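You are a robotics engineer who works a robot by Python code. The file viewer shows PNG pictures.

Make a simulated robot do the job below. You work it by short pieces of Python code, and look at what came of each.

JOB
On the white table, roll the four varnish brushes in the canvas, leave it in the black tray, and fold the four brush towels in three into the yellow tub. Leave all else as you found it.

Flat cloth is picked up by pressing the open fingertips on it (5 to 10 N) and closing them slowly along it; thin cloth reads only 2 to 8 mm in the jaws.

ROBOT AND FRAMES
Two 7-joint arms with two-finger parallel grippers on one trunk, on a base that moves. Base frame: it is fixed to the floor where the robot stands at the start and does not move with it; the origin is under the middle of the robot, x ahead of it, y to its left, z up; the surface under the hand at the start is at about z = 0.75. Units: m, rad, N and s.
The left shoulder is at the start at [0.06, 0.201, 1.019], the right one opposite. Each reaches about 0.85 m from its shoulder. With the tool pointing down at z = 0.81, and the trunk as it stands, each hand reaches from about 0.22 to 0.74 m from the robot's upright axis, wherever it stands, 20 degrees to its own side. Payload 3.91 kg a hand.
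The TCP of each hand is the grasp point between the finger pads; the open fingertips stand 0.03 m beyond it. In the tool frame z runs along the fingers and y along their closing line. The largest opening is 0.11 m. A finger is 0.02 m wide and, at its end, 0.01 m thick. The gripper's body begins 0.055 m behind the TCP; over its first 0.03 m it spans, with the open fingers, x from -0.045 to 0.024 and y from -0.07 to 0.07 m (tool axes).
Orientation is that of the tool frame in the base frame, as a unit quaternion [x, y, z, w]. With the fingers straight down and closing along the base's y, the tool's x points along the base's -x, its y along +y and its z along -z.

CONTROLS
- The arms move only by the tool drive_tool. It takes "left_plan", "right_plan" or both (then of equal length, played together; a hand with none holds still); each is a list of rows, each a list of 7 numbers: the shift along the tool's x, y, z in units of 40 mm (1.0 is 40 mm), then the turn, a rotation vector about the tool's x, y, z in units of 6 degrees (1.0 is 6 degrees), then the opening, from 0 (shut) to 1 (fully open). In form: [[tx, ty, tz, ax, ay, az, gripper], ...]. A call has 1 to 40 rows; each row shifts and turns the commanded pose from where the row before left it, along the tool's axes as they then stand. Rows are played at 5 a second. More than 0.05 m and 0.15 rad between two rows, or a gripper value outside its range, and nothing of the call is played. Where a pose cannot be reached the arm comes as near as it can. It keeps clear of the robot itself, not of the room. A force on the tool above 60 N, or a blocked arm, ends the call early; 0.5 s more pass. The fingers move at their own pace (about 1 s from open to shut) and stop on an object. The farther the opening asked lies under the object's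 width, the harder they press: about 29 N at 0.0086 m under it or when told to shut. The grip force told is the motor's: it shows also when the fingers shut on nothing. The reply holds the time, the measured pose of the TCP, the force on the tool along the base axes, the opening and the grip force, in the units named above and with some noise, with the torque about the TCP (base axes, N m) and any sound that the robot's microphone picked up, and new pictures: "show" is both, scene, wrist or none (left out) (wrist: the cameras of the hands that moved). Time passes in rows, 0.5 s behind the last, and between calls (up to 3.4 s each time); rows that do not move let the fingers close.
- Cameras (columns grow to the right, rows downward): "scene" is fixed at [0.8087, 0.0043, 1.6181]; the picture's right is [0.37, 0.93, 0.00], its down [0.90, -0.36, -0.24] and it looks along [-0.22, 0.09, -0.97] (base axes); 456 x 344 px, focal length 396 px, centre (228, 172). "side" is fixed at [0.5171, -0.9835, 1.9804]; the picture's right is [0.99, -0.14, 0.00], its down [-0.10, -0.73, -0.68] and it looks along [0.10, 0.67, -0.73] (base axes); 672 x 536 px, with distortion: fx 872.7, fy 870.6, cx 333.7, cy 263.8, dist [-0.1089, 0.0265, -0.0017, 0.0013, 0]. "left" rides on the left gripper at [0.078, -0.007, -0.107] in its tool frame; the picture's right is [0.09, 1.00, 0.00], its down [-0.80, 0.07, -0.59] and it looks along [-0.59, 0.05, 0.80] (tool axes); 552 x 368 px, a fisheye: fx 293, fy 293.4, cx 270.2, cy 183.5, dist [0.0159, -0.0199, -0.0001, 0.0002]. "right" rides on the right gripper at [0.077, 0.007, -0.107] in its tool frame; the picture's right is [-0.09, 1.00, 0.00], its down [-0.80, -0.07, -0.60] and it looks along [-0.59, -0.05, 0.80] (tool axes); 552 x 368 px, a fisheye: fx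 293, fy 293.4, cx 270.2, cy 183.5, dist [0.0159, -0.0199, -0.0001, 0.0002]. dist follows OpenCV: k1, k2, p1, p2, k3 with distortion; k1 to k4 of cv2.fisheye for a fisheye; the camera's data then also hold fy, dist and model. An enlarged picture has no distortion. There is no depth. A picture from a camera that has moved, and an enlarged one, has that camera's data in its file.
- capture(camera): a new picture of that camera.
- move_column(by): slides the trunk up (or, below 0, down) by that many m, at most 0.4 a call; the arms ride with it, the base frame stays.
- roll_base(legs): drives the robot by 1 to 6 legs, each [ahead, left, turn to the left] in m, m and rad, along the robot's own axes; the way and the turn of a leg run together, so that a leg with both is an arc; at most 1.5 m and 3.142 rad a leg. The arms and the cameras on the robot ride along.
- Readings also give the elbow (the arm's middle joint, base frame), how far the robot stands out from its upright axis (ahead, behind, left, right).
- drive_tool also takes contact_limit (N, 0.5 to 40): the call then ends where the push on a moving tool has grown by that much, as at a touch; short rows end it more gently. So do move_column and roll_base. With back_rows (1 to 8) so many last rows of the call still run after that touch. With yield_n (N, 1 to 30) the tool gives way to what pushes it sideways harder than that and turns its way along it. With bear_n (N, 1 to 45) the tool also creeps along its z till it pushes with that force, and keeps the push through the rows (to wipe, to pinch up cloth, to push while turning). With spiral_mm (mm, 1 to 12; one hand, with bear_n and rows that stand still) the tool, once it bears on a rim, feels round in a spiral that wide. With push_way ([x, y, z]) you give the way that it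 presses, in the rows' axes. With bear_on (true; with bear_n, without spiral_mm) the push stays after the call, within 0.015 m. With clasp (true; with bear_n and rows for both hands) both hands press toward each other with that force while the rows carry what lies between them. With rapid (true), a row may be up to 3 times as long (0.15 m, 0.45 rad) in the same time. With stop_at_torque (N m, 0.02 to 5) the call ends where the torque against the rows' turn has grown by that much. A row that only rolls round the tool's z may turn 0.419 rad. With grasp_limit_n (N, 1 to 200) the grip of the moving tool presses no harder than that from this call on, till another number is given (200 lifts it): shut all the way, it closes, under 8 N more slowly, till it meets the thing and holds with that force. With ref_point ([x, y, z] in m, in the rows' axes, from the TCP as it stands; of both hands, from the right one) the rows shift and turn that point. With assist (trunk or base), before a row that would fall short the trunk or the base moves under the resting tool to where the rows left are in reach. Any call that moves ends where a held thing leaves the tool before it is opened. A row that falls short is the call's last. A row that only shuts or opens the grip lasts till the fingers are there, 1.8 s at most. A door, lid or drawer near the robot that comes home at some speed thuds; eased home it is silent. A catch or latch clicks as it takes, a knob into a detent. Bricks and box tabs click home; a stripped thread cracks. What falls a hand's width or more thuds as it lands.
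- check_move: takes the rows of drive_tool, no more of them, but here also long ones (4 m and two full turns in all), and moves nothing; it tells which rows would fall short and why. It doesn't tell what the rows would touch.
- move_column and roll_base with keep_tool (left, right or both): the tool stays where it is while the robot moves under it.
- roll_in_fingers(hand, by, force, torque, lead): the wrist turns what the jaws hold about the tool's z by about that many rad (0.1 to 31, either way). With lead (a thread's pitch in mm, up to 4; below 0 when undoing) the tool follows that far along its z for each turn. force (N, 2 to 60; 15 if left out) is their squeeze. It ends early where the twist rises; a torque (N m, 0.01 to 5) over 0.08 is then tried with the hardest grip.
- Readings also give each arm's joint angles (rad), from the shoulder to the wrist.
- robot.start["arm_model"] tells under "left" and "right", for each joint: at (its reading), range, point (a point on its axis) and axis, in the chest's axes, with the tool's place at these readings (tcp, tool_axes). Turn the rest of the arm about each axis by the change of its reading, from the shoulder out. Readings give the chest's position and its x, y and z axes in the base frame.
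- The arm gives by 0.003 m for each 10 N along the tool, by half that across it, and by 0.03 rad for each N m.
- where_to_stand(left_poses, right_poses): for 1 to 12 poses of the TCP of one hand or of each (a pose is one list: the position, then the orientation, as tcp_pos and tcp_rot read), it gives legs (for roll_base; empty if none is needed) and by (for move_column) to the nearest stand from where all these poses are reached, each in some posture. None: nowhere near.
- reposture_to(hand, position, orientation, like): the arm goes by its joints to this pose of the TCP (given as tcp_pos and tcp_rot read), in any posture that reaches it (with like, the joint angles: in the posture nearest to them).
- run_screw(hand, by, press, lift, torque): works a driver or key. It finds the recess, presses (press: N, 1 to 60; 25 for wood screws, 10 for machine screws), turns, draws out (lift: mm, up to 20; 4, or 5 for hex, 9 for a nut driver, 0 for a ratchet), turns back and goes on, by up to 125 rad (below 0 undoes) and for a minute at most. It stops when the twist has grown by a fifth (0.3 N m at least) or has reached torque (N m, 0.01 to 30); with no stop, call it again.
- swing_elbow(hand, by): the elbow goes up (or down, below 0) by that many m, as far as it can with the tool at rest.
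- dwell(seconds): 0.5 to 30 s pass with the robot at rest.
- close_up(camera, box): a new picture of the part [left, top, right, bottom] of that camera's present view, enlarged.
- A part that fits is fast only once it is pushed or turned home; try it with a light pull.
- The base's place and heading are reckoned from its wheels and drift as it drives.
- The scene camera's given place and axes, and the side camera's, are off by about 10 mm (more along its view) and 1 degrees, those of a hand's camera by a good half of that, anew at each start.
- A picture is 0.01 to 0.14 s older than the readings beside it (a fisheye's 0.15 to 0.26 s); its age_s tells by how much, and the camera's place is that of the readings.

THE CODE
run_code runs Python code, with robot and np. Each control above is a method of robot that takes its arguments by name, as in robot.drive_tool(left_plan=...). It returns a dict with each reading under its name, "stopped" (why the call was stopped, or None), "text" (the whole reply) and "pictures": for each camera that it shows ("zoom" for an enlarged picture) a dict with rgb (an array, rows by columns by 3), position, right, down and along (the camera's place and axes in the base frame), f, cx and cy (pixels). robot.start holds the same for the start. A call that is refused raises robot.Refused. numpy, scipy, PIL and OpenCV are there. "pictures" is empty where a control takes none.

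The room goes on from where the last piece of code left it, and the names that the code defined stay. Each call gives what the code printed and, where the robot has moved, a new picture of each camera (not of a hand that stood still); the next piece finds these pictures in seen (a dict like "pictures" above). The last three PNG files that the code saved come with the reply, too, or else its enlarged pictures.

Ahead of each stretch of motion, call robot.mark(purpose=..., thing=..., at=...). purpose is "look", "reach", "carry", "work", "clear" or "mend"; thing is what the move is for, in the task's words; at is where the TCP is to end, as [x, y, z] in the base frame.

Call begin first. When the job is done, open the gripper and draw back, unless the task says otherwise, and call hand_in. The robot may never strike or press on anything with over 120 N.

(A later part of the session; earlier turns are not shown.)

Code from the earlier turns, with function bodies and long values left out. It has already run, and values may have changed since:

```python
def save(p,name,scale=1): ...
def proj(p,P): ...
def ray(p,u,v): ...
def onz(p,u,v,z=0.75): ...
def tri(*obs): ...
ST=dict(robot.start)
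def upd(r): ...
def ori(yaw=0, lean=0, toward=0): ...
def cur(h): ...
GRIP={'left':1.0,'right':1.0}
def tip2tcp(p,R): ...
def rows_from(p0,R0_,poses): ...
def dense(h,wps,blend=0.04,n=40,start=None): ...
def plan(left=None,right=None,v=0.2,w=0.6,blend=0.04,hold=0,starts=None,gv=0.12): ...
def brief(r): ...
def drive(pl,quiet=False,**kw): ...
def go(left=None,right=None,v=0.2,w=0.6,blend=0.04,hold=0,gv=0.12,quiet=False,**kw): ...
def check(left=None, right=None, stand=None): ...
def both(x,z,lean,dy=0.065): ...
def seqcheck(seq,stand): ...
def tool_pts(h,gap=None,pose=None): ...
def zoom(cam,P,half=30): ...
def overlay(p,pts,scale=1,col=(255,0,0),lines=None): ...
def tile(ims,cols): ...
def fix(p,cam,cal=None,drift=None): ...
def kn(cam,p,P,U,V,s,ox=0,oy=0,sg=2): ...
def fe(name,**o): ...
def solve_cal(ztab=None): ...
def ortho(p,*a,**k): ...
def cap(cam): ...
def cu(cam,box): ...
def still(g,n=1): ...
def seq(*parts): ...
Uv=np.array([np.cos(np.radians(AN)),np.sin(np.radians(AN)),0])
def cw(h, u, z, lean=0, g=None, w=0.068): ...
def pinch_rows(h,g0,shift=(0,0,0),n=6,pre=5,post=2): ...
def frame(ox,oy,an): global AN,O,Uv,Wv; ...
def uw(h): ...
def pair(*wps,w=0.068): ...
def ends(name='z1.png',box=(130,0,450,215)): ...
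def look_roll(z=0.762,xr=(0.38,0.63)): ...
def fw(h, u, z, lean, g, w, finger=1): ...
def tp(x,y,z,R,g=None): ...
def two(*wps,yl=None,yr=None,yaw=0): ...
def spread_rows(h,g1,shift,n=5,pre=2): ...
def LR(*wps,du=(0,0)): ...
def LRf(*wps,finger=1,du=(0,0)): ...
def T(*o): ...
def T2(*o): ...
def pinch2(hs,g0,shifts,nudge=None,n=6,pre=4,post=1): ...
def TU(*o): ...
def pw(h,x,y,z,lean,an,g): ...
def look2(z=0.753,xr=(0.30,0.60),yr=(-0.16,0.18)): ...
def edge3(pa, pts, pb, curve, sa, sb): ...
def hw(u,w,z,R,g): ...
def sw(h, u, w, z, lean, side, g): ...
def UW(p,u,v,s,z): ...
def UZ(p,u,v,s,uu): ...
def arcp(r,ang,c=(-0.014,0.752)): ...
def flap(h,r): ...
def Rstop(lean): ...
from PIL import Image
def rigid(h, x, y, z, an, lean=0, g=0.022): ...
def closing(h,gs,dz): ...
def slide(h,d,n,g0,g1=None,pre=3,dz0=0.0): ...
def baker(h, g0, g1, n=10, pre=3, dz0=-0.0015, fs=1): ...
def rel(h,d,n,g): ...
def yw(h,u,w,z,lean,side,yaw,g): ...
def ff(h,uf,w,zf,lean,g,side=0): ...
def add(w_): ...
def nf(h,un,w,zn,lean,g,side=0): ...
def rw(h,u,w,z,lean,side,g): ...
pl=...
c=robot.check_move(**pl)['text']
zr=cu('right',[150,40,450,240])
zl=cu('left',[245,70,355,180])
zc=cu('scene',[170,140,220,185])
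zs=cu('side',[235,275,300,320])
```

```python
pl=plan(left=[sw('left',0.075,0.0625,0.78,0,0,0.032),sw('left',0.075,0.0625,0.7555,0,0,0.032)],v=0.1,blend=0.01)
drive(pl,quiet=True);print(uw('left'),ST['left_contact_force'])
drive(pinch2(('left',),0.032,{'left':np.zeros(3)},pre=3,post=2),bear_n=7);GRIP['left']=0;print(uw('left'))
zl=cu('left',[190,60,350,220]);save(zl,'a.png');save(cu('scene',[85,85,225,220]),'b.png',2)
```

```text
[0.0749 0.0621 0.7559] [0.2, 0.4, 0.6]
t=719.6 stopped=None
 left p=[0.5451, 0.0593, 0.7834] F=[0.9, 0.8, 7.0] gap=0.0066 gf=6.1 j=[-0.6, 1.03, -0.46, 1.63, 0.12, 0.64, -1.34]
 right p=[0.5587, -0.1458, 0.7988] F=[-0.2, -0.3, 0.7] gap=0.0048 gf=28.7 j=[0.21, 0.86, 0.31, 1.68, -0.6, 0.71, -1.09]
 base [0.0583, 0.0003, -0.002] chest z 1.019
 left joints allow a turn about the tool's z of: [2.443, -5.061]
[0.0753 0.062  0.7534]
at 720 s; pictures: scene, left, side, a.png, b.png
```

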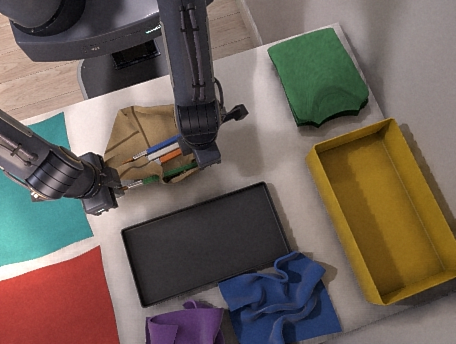

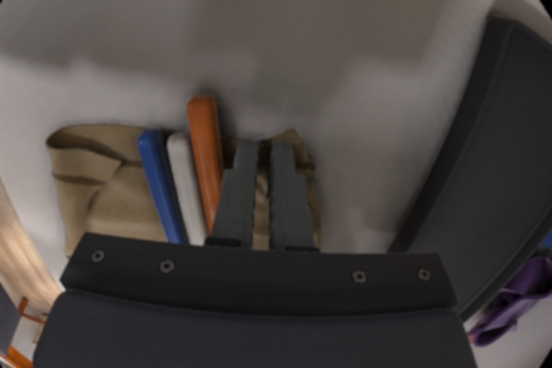

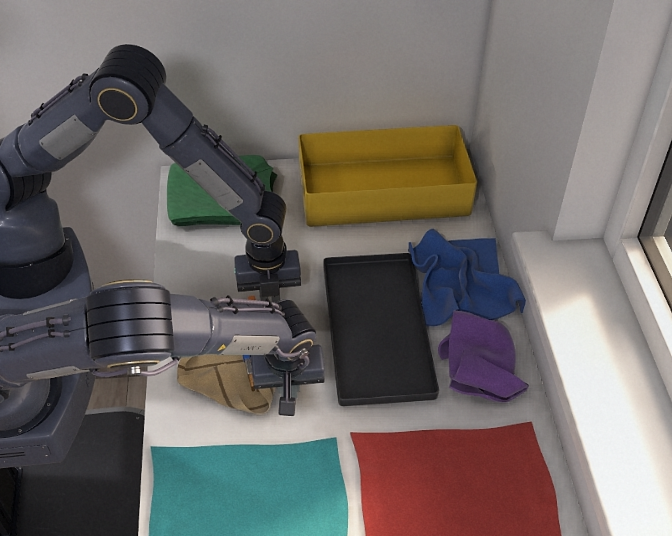

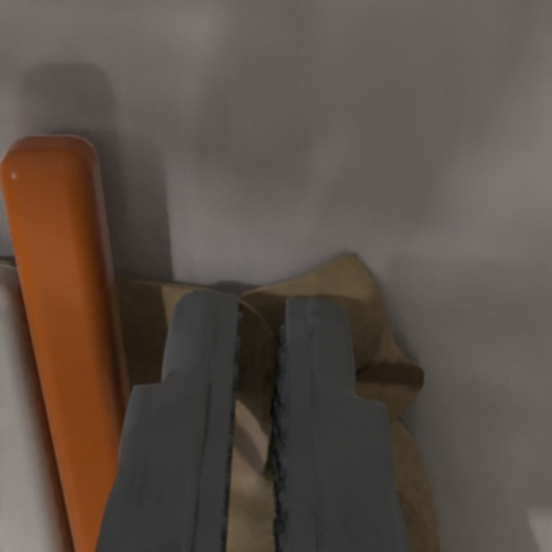

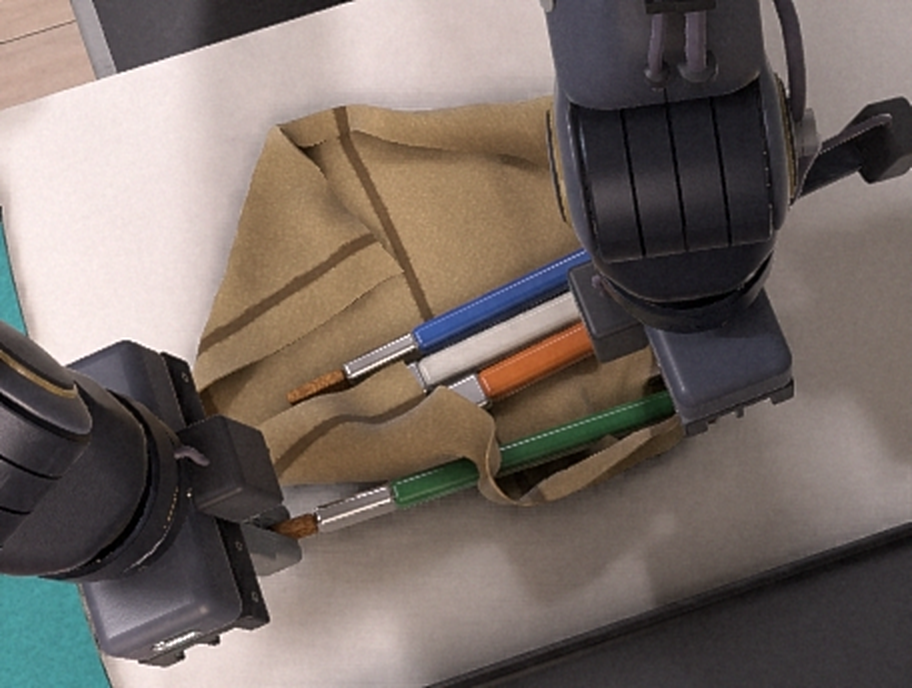

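```python
drive({'left_plan':still(0,2)},quiet=True);print(ST['left_finger_gap'],ST['left_finger_force'])
robot.mark(purpose='mend',thing='green varnish brush, drawn out of the canvas lip',at=[0.56,-0.26,0.803])
pl=plan(right=[rw('right',0.090,-0.19,0.772,0,12,0)],v=0.03,hold=1)
c=robot.check_move(**pl)['text'];assert 'every row' in c,c
drive(pl,contact_limit=8);print(uw('left'),uw('right'))
save(cu('scene',[75,95,215,225]),'a.png',2)
```

```text
0.0066 6.1
t=722.9 stopped=None
 left p=[0.5448, 0.0589, 0.7831] F=[0.5, -0.3, 6.6] gap=0.0060 gf=5.2 j=[-0.6, 1.03, -0.46, 1.63, 0.12, 0.64, -1.34]
 right p=[0.5599, -0.1991, 0.8014] F=[-0.3, 2.1, 0.5] gap=0.0048 gf=29.2 j=[0.33, 0.82, 0.34, 1.66, -0.58, 0.76, -1.23]
 base [0.0583, 0.0004, -0.002] chest z 1.019
 right joints allow a turn about the tool's z of: [5.411, -2.094]
[0.0749 0.0615 0.7531] [ 0.09  -0.19   0.772]
at 723 s; pictures: scene, right, side, a.png
```

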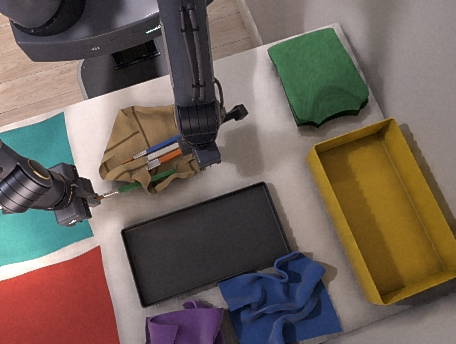

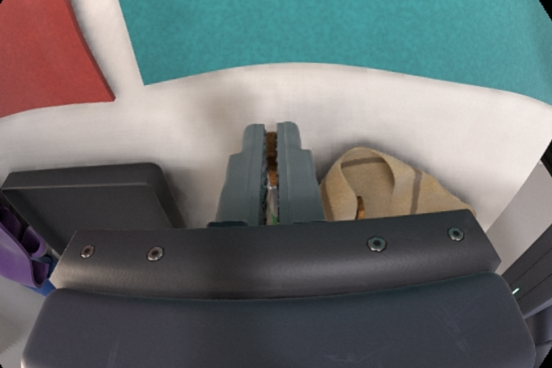

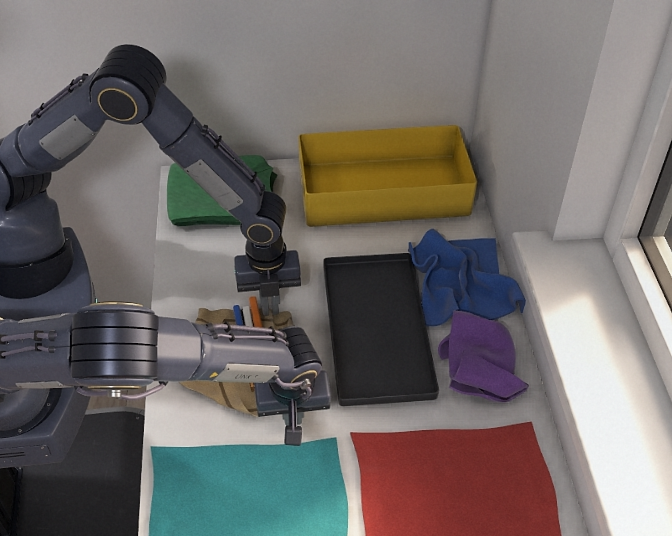

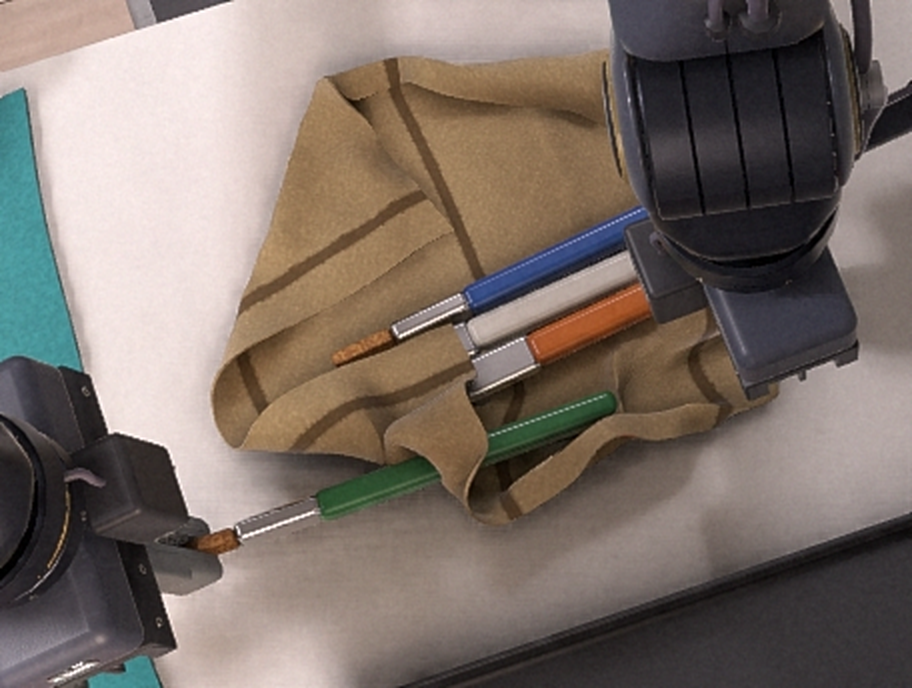

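```python
pl=plan(right=[rw('right',0.092,-0.29,0.776,0,12,0)],v=0.03,hold=1)
c=robot.check_move(**pl)['text'];assert 'every row' in c,c
drive(pl,contact_limit=6);print(uw('left'),uw('right'))
save(cu('scene',[60,95,215,225]),'a.png',2)
```

```text
t=727.8 stopped=None
 left p=[0.5449, 0.0588, 0.7829] F=[-0.3, 0.9, 7.2] gap=0.0060 gf=4.6 j=[-0.6, 1.03, -0.46, 1.63, 0.12, 0.64, -1.34]
 right p=[0.5619, -0.3009, 0.8051] F=[0.0, 0.0, -0.1] gap=0.0048 gf=29.2 j=[0.56, 0.79, 0.4, 1.56, -0.56, 0.88, -1.48]
 base [0.0583, 0.0004, -0.002] chest z 1.020
 right joints allow a turn about the tool's z of: [5.585, -1.745]
[0.075  0.0615 0.7529] [ 0.0917 -0.2918  0.7757]
at 728 s; pictures: scene, right, side, a.png
```

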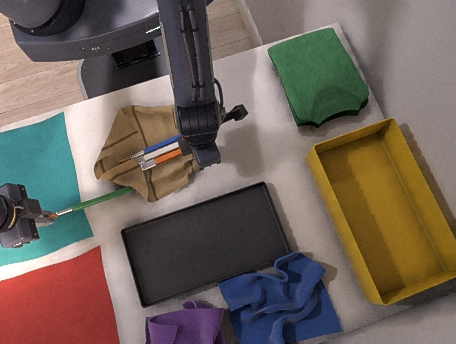

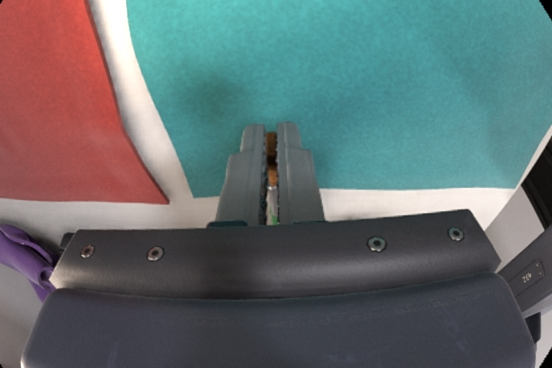

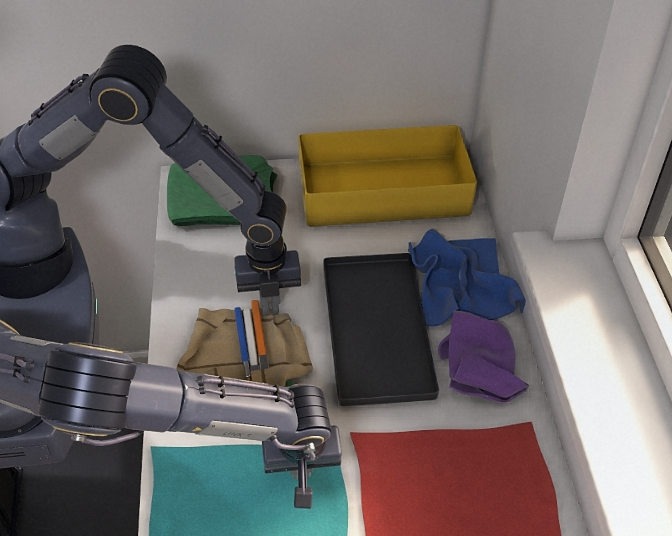

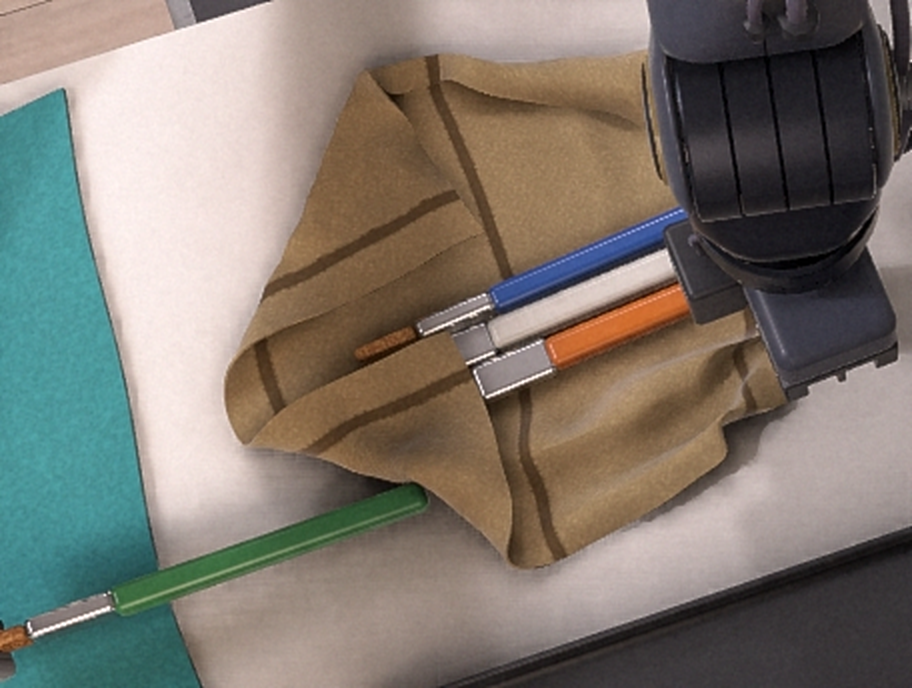

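```python
robot.mark(purpose='mend',thing='green varnish brush, set aside in the tray while the canvas is laid flat',at=[0.70,-0.094,0.795])
pl=plan(right=[rw('right',0.16,-0.275,0.805,0,12,0),rw('right',0.228,-0.10,0.805,0,12,0),rw('right',0.23,-0.083,0.785,0,12,0)],v=0.2,blend=0.04)
c=robot.check_move(**pl)['text'];assert 'every row' in c,c
drive(pl);print(uw('right'))
zc=cu('scene',[85,85,255,255]);save(zc,'a.png',2);zs=cu('side',[170,260,400,430]);save(zs,'b.png')
```

```text
t=730.5 stopped=None
 left p=[0.5448, 0.059, 0.7829] F=[-0.2, 0.3, 6.9] gap=0.0060 gf=4.1 j=[-0.6, 1.03, -0.46, 1.63, 0.12, 0.64, -1.34]
 right p=[0.6996, -0.0918, 0.8155] F=[0.0, -0.1, 0.2] gap=0.0048 gf=29.3 j=[0.05, 1.19, 0.37, 0.93, -0.55, 1.11, -1.21]
 base [0.0583, 0.0004, -0.002] chest z 1.020
 right joints allow a turn about the tool's z of: [4.712, -1.92]
[ 0.2297 -0.0825  0.7862]
at 731 s; pictures: scene, right, side, a.png, b.png
```

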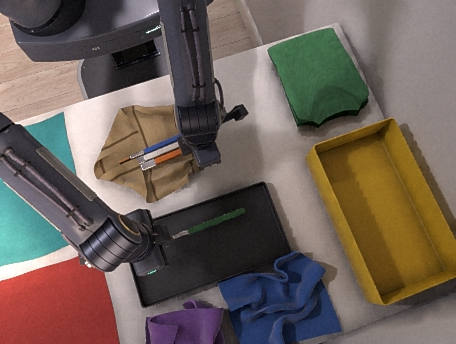

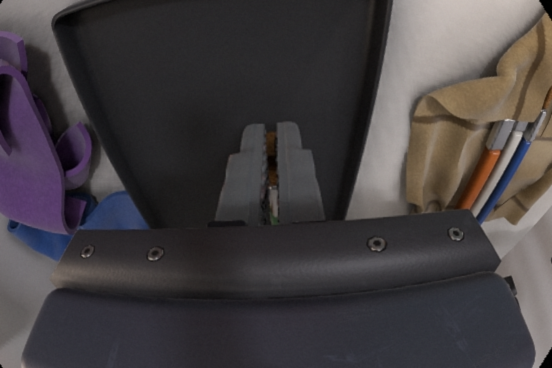

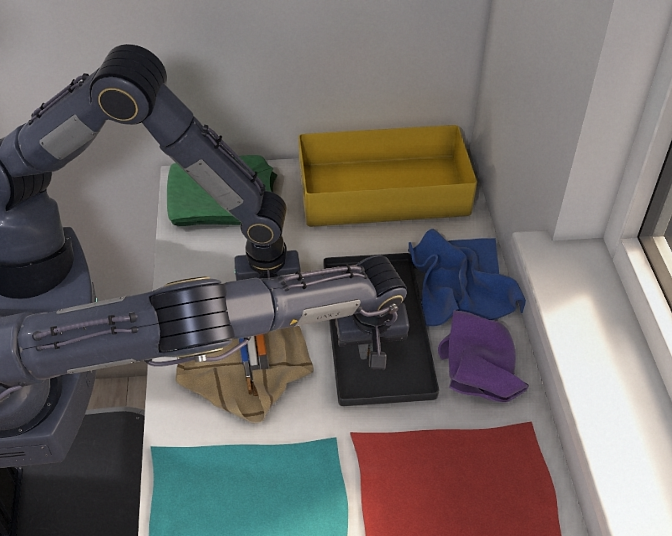

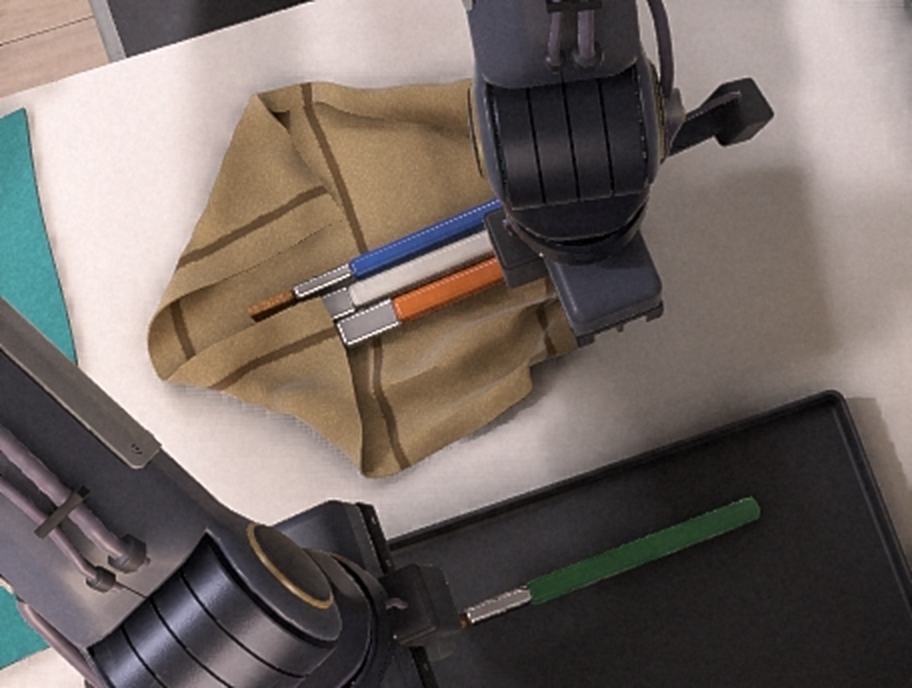

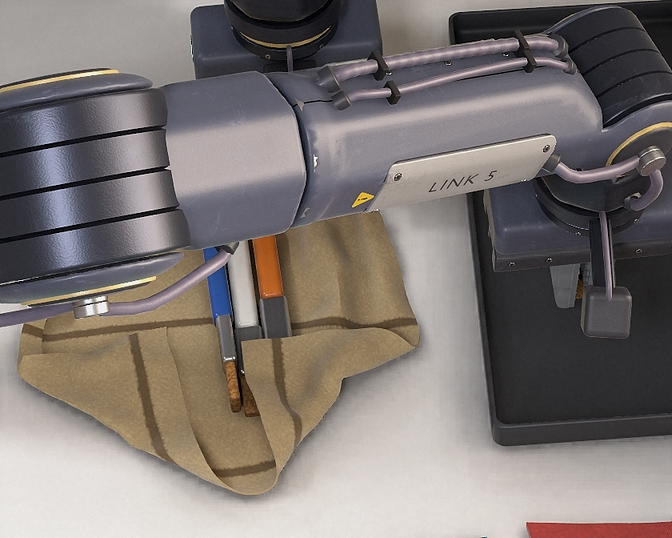

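```python
pl=plan(right=[rw('right',0.23,-0.083,0.760,0,12,0)],v=0.03,hold=1)
drive(pl,contact_limit=2.0);print(uw('right'))
zc=cu('scene',[150,180,260,260]);save(zc,'a.png',2);zr=cu('right',[200,80,340,230]);save(zr,'b.png')
```

```text
t=732.1 stopped=stopped in row 5 (right hand): the force on the tool changed by as much as was asked; the commanded pose now lies on the row's line, as far along as the tool got
 left p=[0.5447, 0.0591, 0.7831] F=[0.2, 0.2, 0.6] gap=0.0048 gf=0.1 j=[-0.6, 1.03, -0.46, 1.63, 0.12, 0.64, -1.34]
 right p=[0.7003, -0.0928, 0.8003] F=[-0.3, -0.1, 0.1] gap=0.0048 gf=29.2 j=[0.06, 1.22, 0.36, 0.93, -0.55, 1.09, -1.22]
 base [0.0583, 0.0003, -0.002] chest z 1.020
 right joints allow a turn about the tool's z of: [4.712, -1.92] | stopped in row 5 (right hand): the force on the tool changed by as much as was asked; the commanded pose now lies on the row's line, as far along as the tool got
[ 0.2303 -0.0834  0.771 ]
at 732 s; pictures: scene, right, side, a.png, b.png
```

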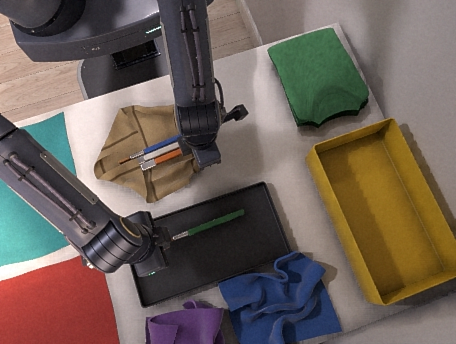

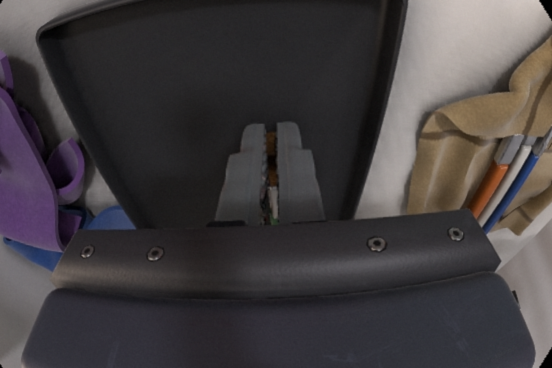

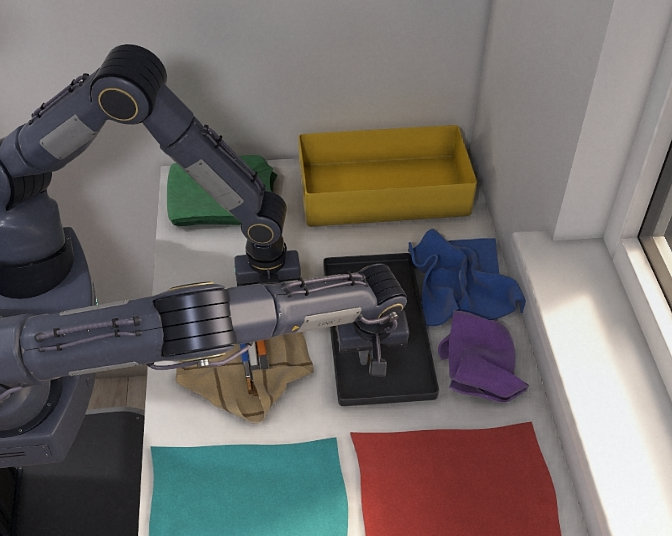

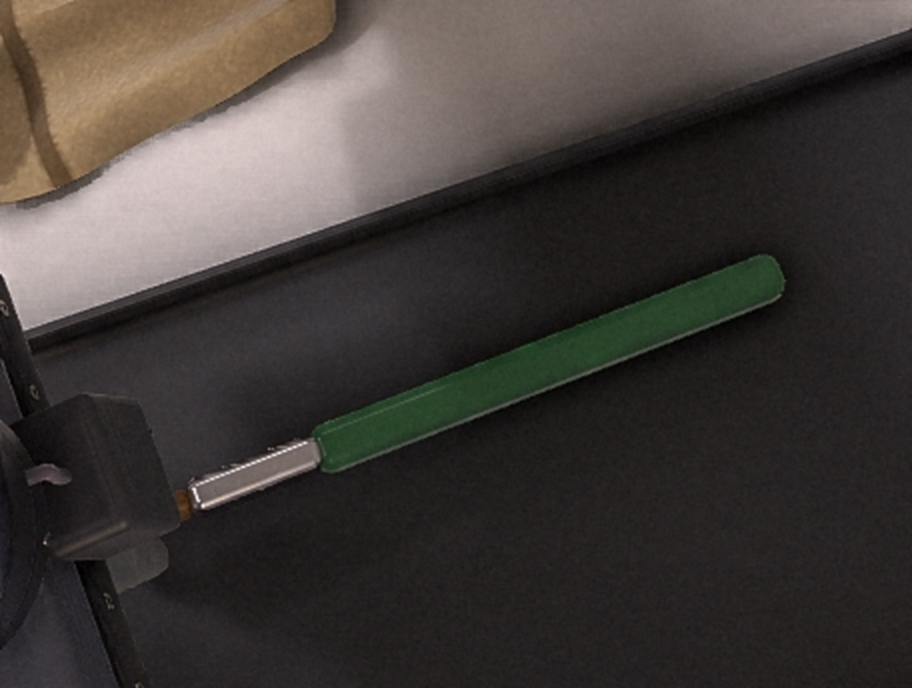

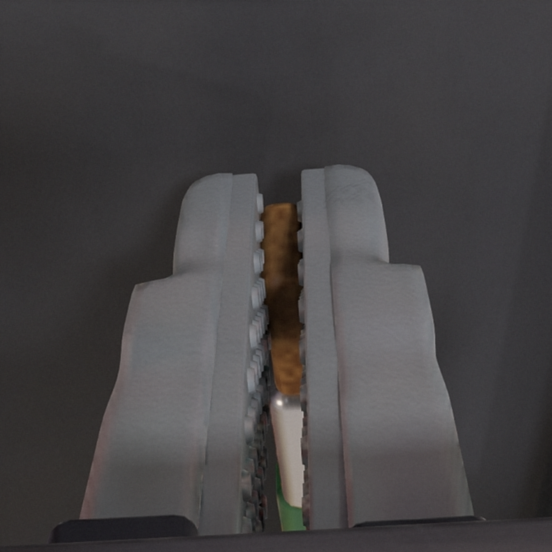

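```python
pl=plan(right=[rw('right',0.23,-0.083,0.762,0,12,0)],v=0.03,hold=1)
drive(pl,quiet=True);print(uw('right'),ST['right_contact_force'])
drive({'right_plan':still(0.02,2)},quiet=True)
robot.mark(purpose='mend',thing='orange varnish brush',at=[0.515,-0.03,0.83])
pl=plan(right=[rw('right',0.228,-0.083,0.80,0,12,0.022),rw('right',0.06,-0.03,0.815,0,15,0.022)],v=0.2,blend=0.02)
c=robot.check_move(**pl)['text'];assert 'every row' in c,c
drive(pl);print(uw('right'))
zc=cu('scene',[150,180,260,260]);save(zc,'a.png',2);zr=cu('right',[170,50,400,240]);save(zr,'b.png',2);zl=cu('left',[90,70,280,250]);save(zl,'c.png',2)
```

```text
[ 0.2304 -0.0827  0.7626] [-0.1, -1.0, 1.8]
t=736.1 stopped=None
 left p=[0.5446, 0.0591, 0.7831] F=[-0.2, 0.1, 0.7] gap=0.0022 gf=28.6 j=[-0.6, 1.03, -0.46, 1.63, 0.12, 0.64, -1.34]
 right p=[0.5292, -0.0409, 0.844] F=[-0.2, -0.3, 0.1] gap=0.0228 gf=0.0 j=[-0.0, 0.82, 0.36, 1.73, -0.54, 0.72, -0.89]
 base [0.0583, 0.0003, -0.002] chest z 1.020
 right joints allow a turn about the tool's z of: [2.793, -2.443]
[ 0.0591 -0.0301  0.815 ]
at 736 s; pictures: scene, right, side, a.png, b.png, c.png
```

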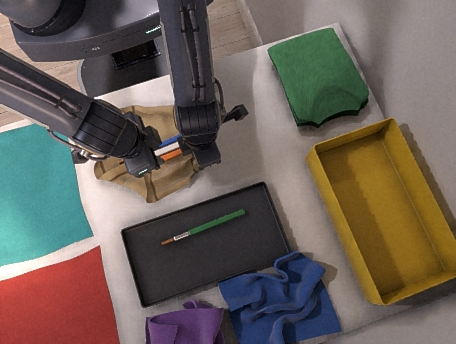

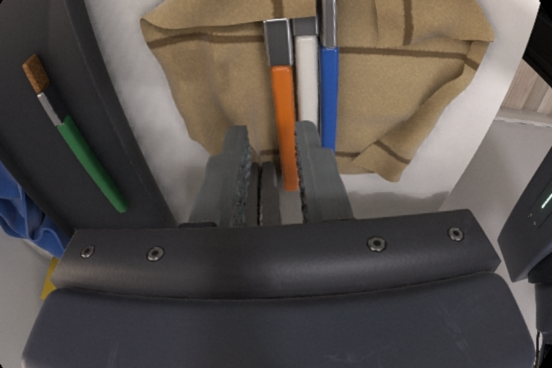

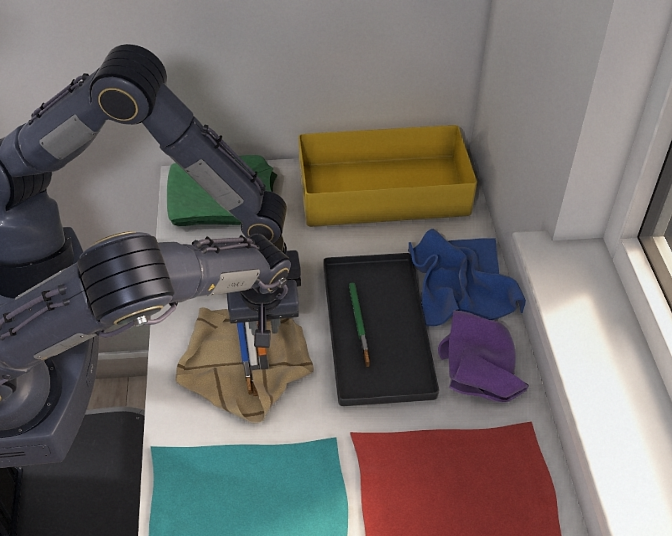

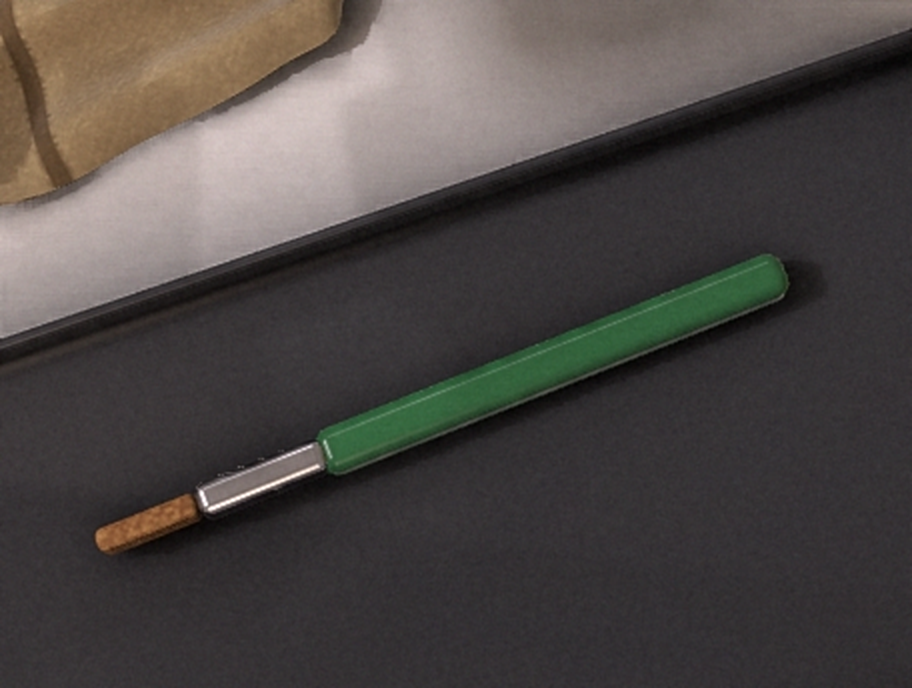

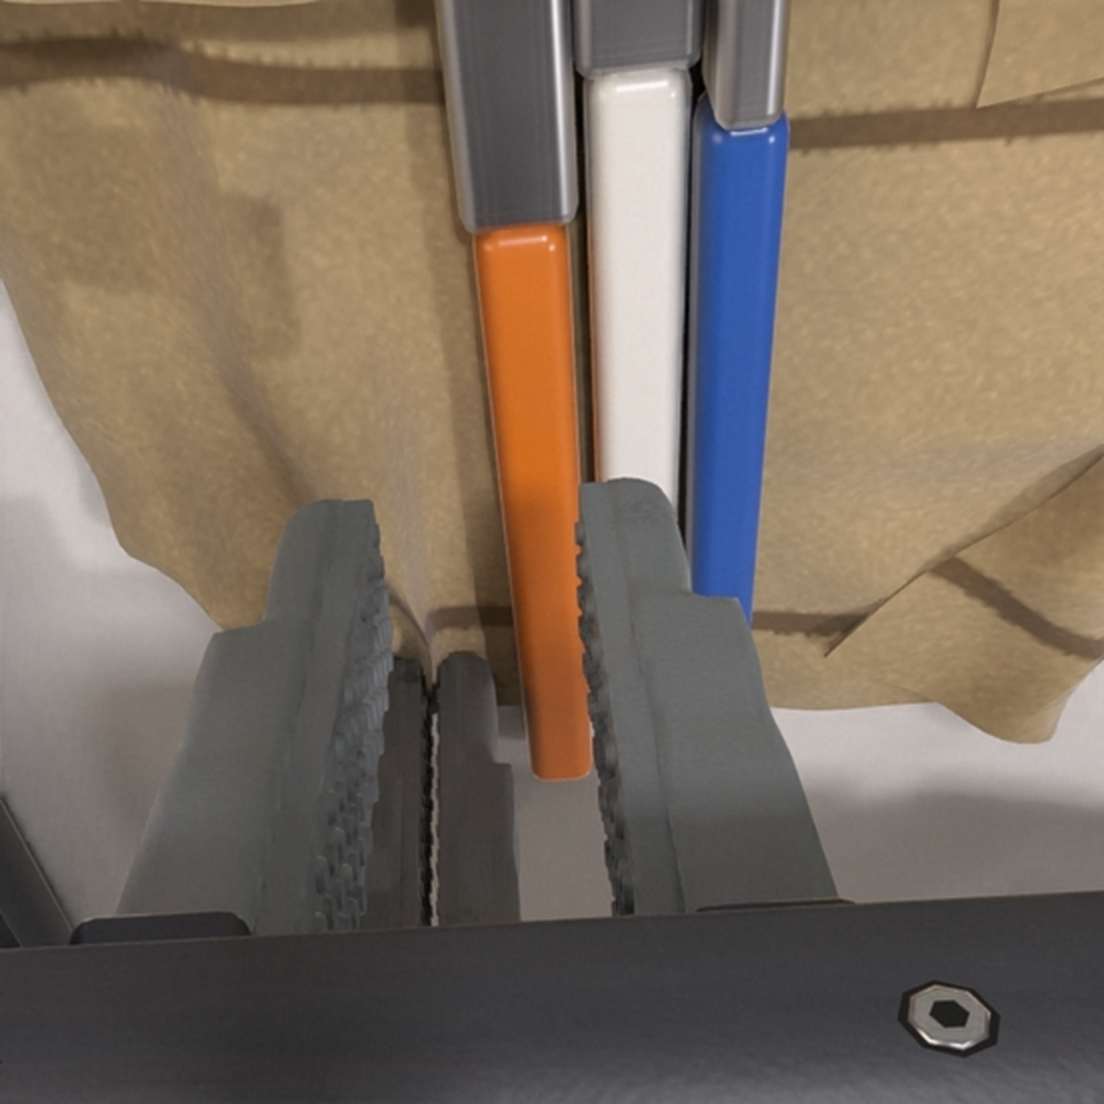

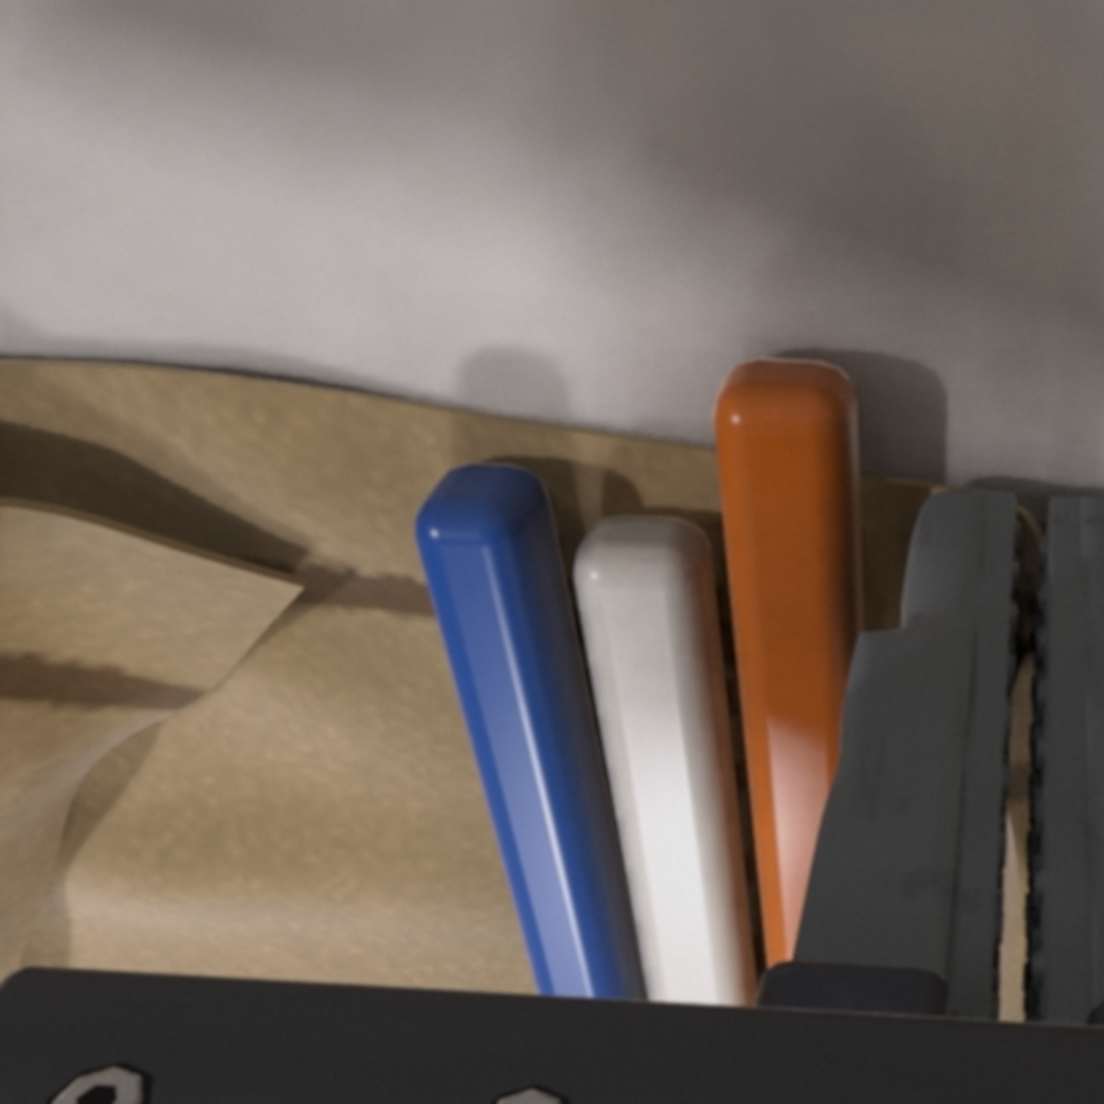

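```python
for nm,px in (('or far',(475,235)),('or far',(497,450)),('or end far',(533,775)),('or end near',(592,775)),('blue near',(789,125)),('blue near',(770,400)),('blue near',(753,610)),('or root',(520,228)),('grey root',(640,72)),('blue root',(745,128))):
    print(nm,UW(zr,*px,2,0.7645))
for nm,px in (('blue end',(470,520)),('grey end',(630,565)),('or end',(780,410))): print(nm,UW(zl,*px,2,0.765))
for nm,px in (('tip',(100,540)),('root',(325,452)),('end',(782,272))): print('green',nm,UW(zc,*px,2,0.769))
```

```text
or far [ 0.0597 -0.045   0.7645]
or far [ 0.059  -0.0082  0.7645]
or end far [0.0568 0.079  0.7645]
or end near [0.044  0.0803 0.7645]
blue near [ 0.0181 -0.0564  0.7645]
blue near [ 0.016  -0.0139  0.7645]
blue near [0.0141 0.0327 0.7645]
or root [ 0.0535 -0.0455  0.7645]
grey root [ 0.0375 -0.0646  0.7645]
blue root [ 0.0238 -0.0565  0.7645]
blue end [0.0187 0.0711 0.765 ]
grey end [0.0343 0.0671 0.765 ]
or end [0.0503 0.0859 0.765 ]
green tip [ 0.2298 -0.087   0.769 ]
green root [ 0.2301 -0.0263  0.769 ]
green end [0.2305 0.1001 0.769 ]
at 736 s; pictures: none, as the robot has not moved
```

```python
for u in (0.265,0.275,0.285):
    for sd in (12,20):
        print(u,sd,check(right=[sw('right',u,0.01,0.762,0,sd,0.04)])[:160])
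```

```text
0.265 12 every row is in reach
0.265 20 every row is in reach
0.275 12 every row is in reach
0.275 20 every row is in reach
0.285 12 right hand would fall short: row 1 (row 1: joint 4 at its end (1 is at the shoulder); short by 0.005 m and 0.0 rad; no clear posture reaches the last pose from 
0.285 20 every row is in reach
at 736 s; pictures: scene, side
```

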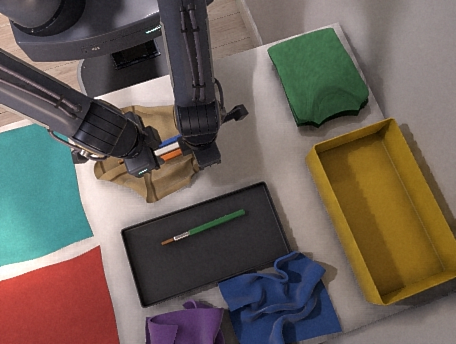

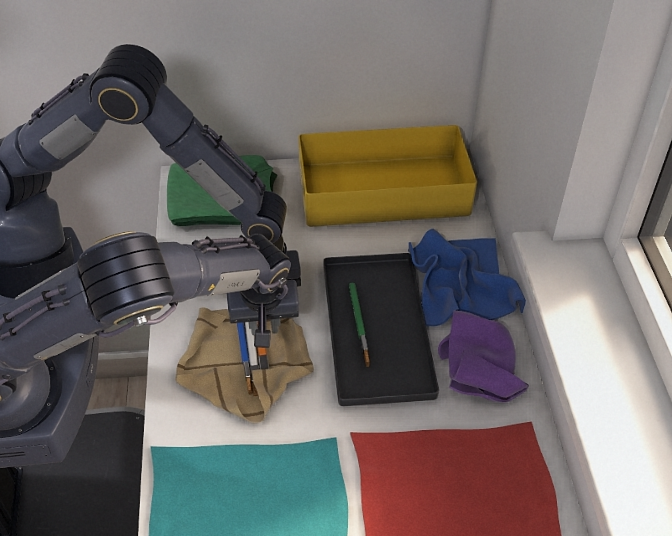

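```python
pl=plan(right=[yw('right',0.0378,-0.022,0.785,0,20,2,0.056),yw('right',0.0378,-0.022,0.7595,0,20,2,0.056)],v=0.1,blend=0.01)
c=robot.check_move(**pl)['text'];assert 'every row' in c,c
drive(pl,quiet=True);print(uw('right'),ST['right_contact_force'])
drive({'right_plan':still(0.046,1)+still(0.034,2)});print(uw('right'))
zr=cu('right',[170,20,400,240]);save(zr,'b.png',1.5)
```

```text
[ 0.0379 -0.0221  0.76  ] [-0.1, 0.0, 0.4]
t=743.2 stopped=None
 left p=[0.5446, 0.0591, 0.7831] F=[-0.4, 0.1, 0.6] gap=0.0022 gf=29.2 j=[-0.6, 1.03, -0.46, 1.63, 0.12, 0.64, -1.34]
 right p=[0.5089, -0.0356, 0.7884] F=[-0.4, 0.1, 2.4] gap=0.0412 gf=20.6 j=[0.07, 0.92, 0.35, 1.8, -0.57, 0.52, -0.94]
 base [0.0583, 0.0003, -0.002] chest z 1.020
 right joints allow a turn about the tool's z of: [5.236, -2.443]
[ 0.0385 -0.0223  0.7602]
at 743 s; pictures: scene, right, side, b.png
```

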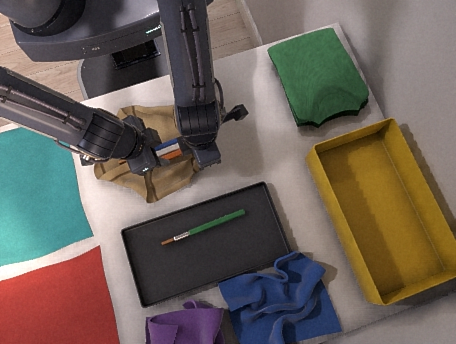

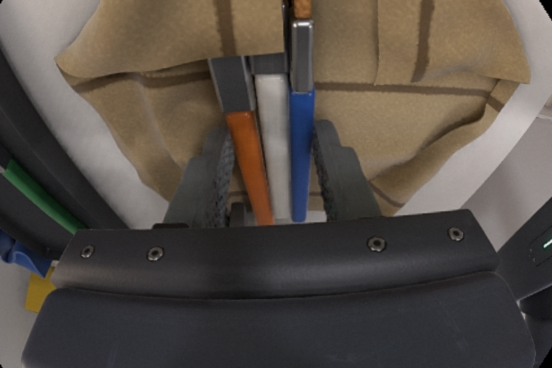

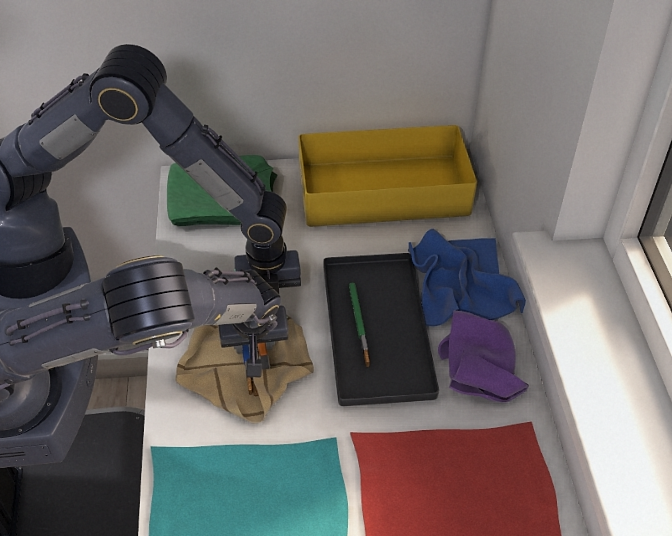

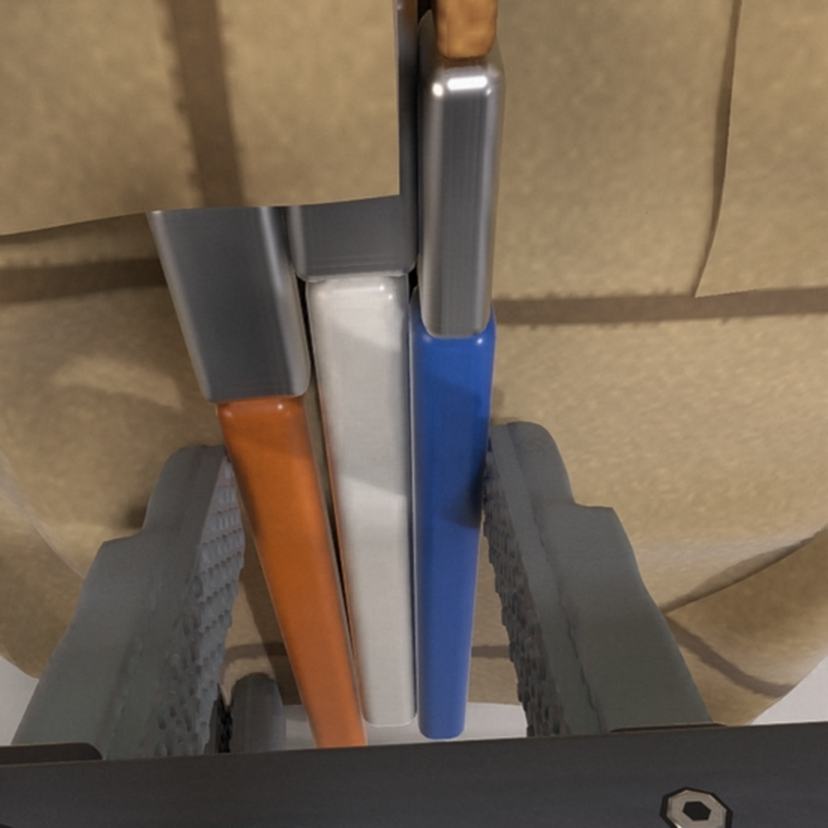

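```python
robot.mark(purpose='mend',thing='three varnish brushes, set aside in the tray',at=[0.745,-0.005,0.79])
g=0.034
pl=plan(right=[yw('right',0.0385,-0.028,0.775,0,20,2,g),yw('right',0.042,-0.07,0.788,0,20,2,g),yw('right',0.13,-0.10,0.79,0,20,2,g)],v=0.08,blend=0.015)
c=robot.check_move(**pl)['text'];assert 'every row' in c,c
drive(pl);print(uw('right'))
save(cu('scene',[70,85,240,240]),'a.png',2)
```

```text
t=746.0 stopped=None
 left p=[0.5446, 0.059, 0.7832] F=[-0.1, 0.3, 0.4] gap=0.0022 gf=29.5 j=[-0.6, 1.03, -0.46, 1.63, 0.12, 0.64, -1.34]
 right p=[0.6003, -0.1135, 0.8179] F=[-0.2, 0.0, -0.1] gap=0.0412 gf=21.4 j=[0.25, 0.95, 0.45, 1.48, -0.5, 0.84, -1.23]
 base [0.0583, 0.0003, -0.002] chest z 1.020
 right joints allow a turn about the tool's z of: [5.236, -2.094]
[ 0.1299 -0.1003  0.7897]
at 746 s; pictures: scene, right, side, a.png
```

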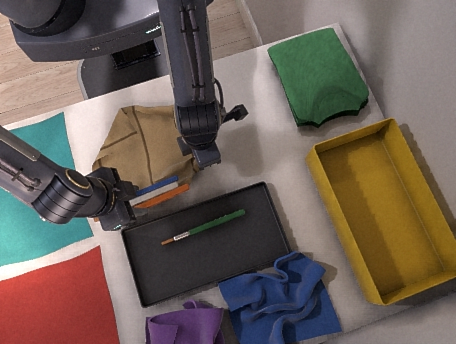

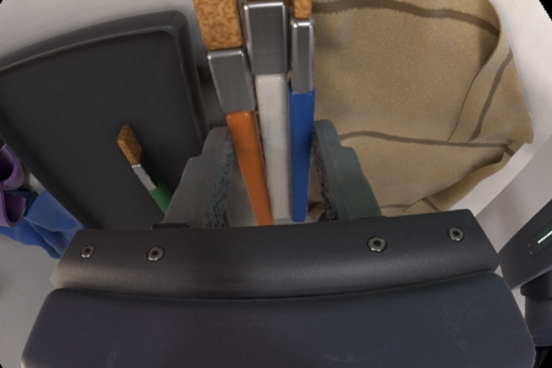

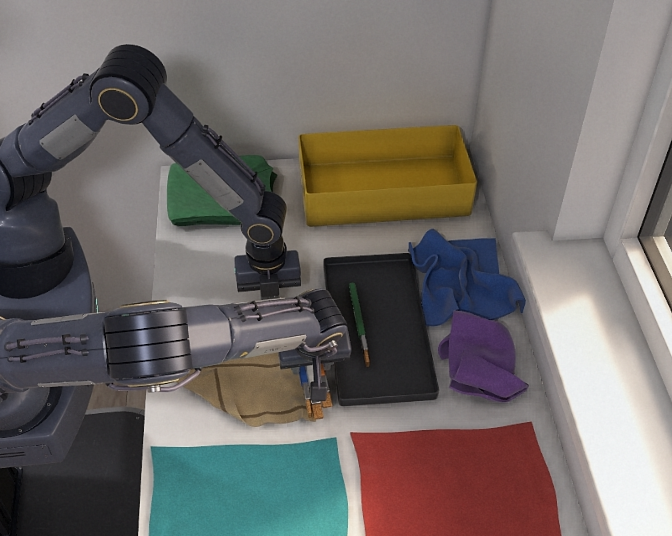

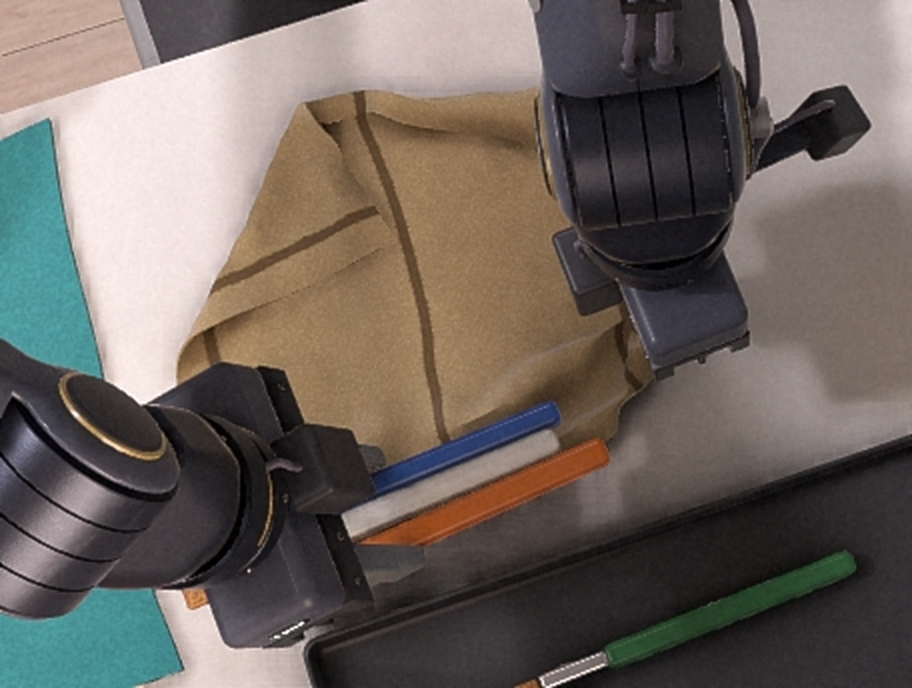

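```python
pl=plan(right=[yw('right',0.20,-0.04,0.805,0,20,2,g),yw('right',0.274,0.008,0.79,0,20,2,g),yw('right',0.274,0.008,0.7642,0,20,2,g)],v=[0.16,0.14,0.05],blend=0.015,hold=1)
c=robot.check_move(**pl)['text'];assert 'every row' in c,c
drive(pl);print(uw('right'))
zr=cu('right',[170,20,400,240]);save(zr,'b.png',1.5)
```

```text
t=751.0 stopped=None
 left p=[0.5447, 0.0593, 0.7831] F=[0.2, 0.2, 0.6] gap=0.0022 gf=29.0 j=[-0.6, 1.03, -0.46, 1.63, 0.12, 0.64, -1.34]
 right p=[0.7439, -0.005, 0.7929] F=[-0.2, -0.1, -0.1] gap=0.0412 gf=21.0 j=[-0.09, 1.52, 0.44, 0.4, -0.47, 1.28, -1.34]
 base [0.0583, 0.0004, -0.002] chest z 1.020
 right joints allow a turn about the tool's z of: [4.363, -1.745]
[0.2735 0.0082 0.7647]
at 751 s; pictures: scene, right, side, b.png
```

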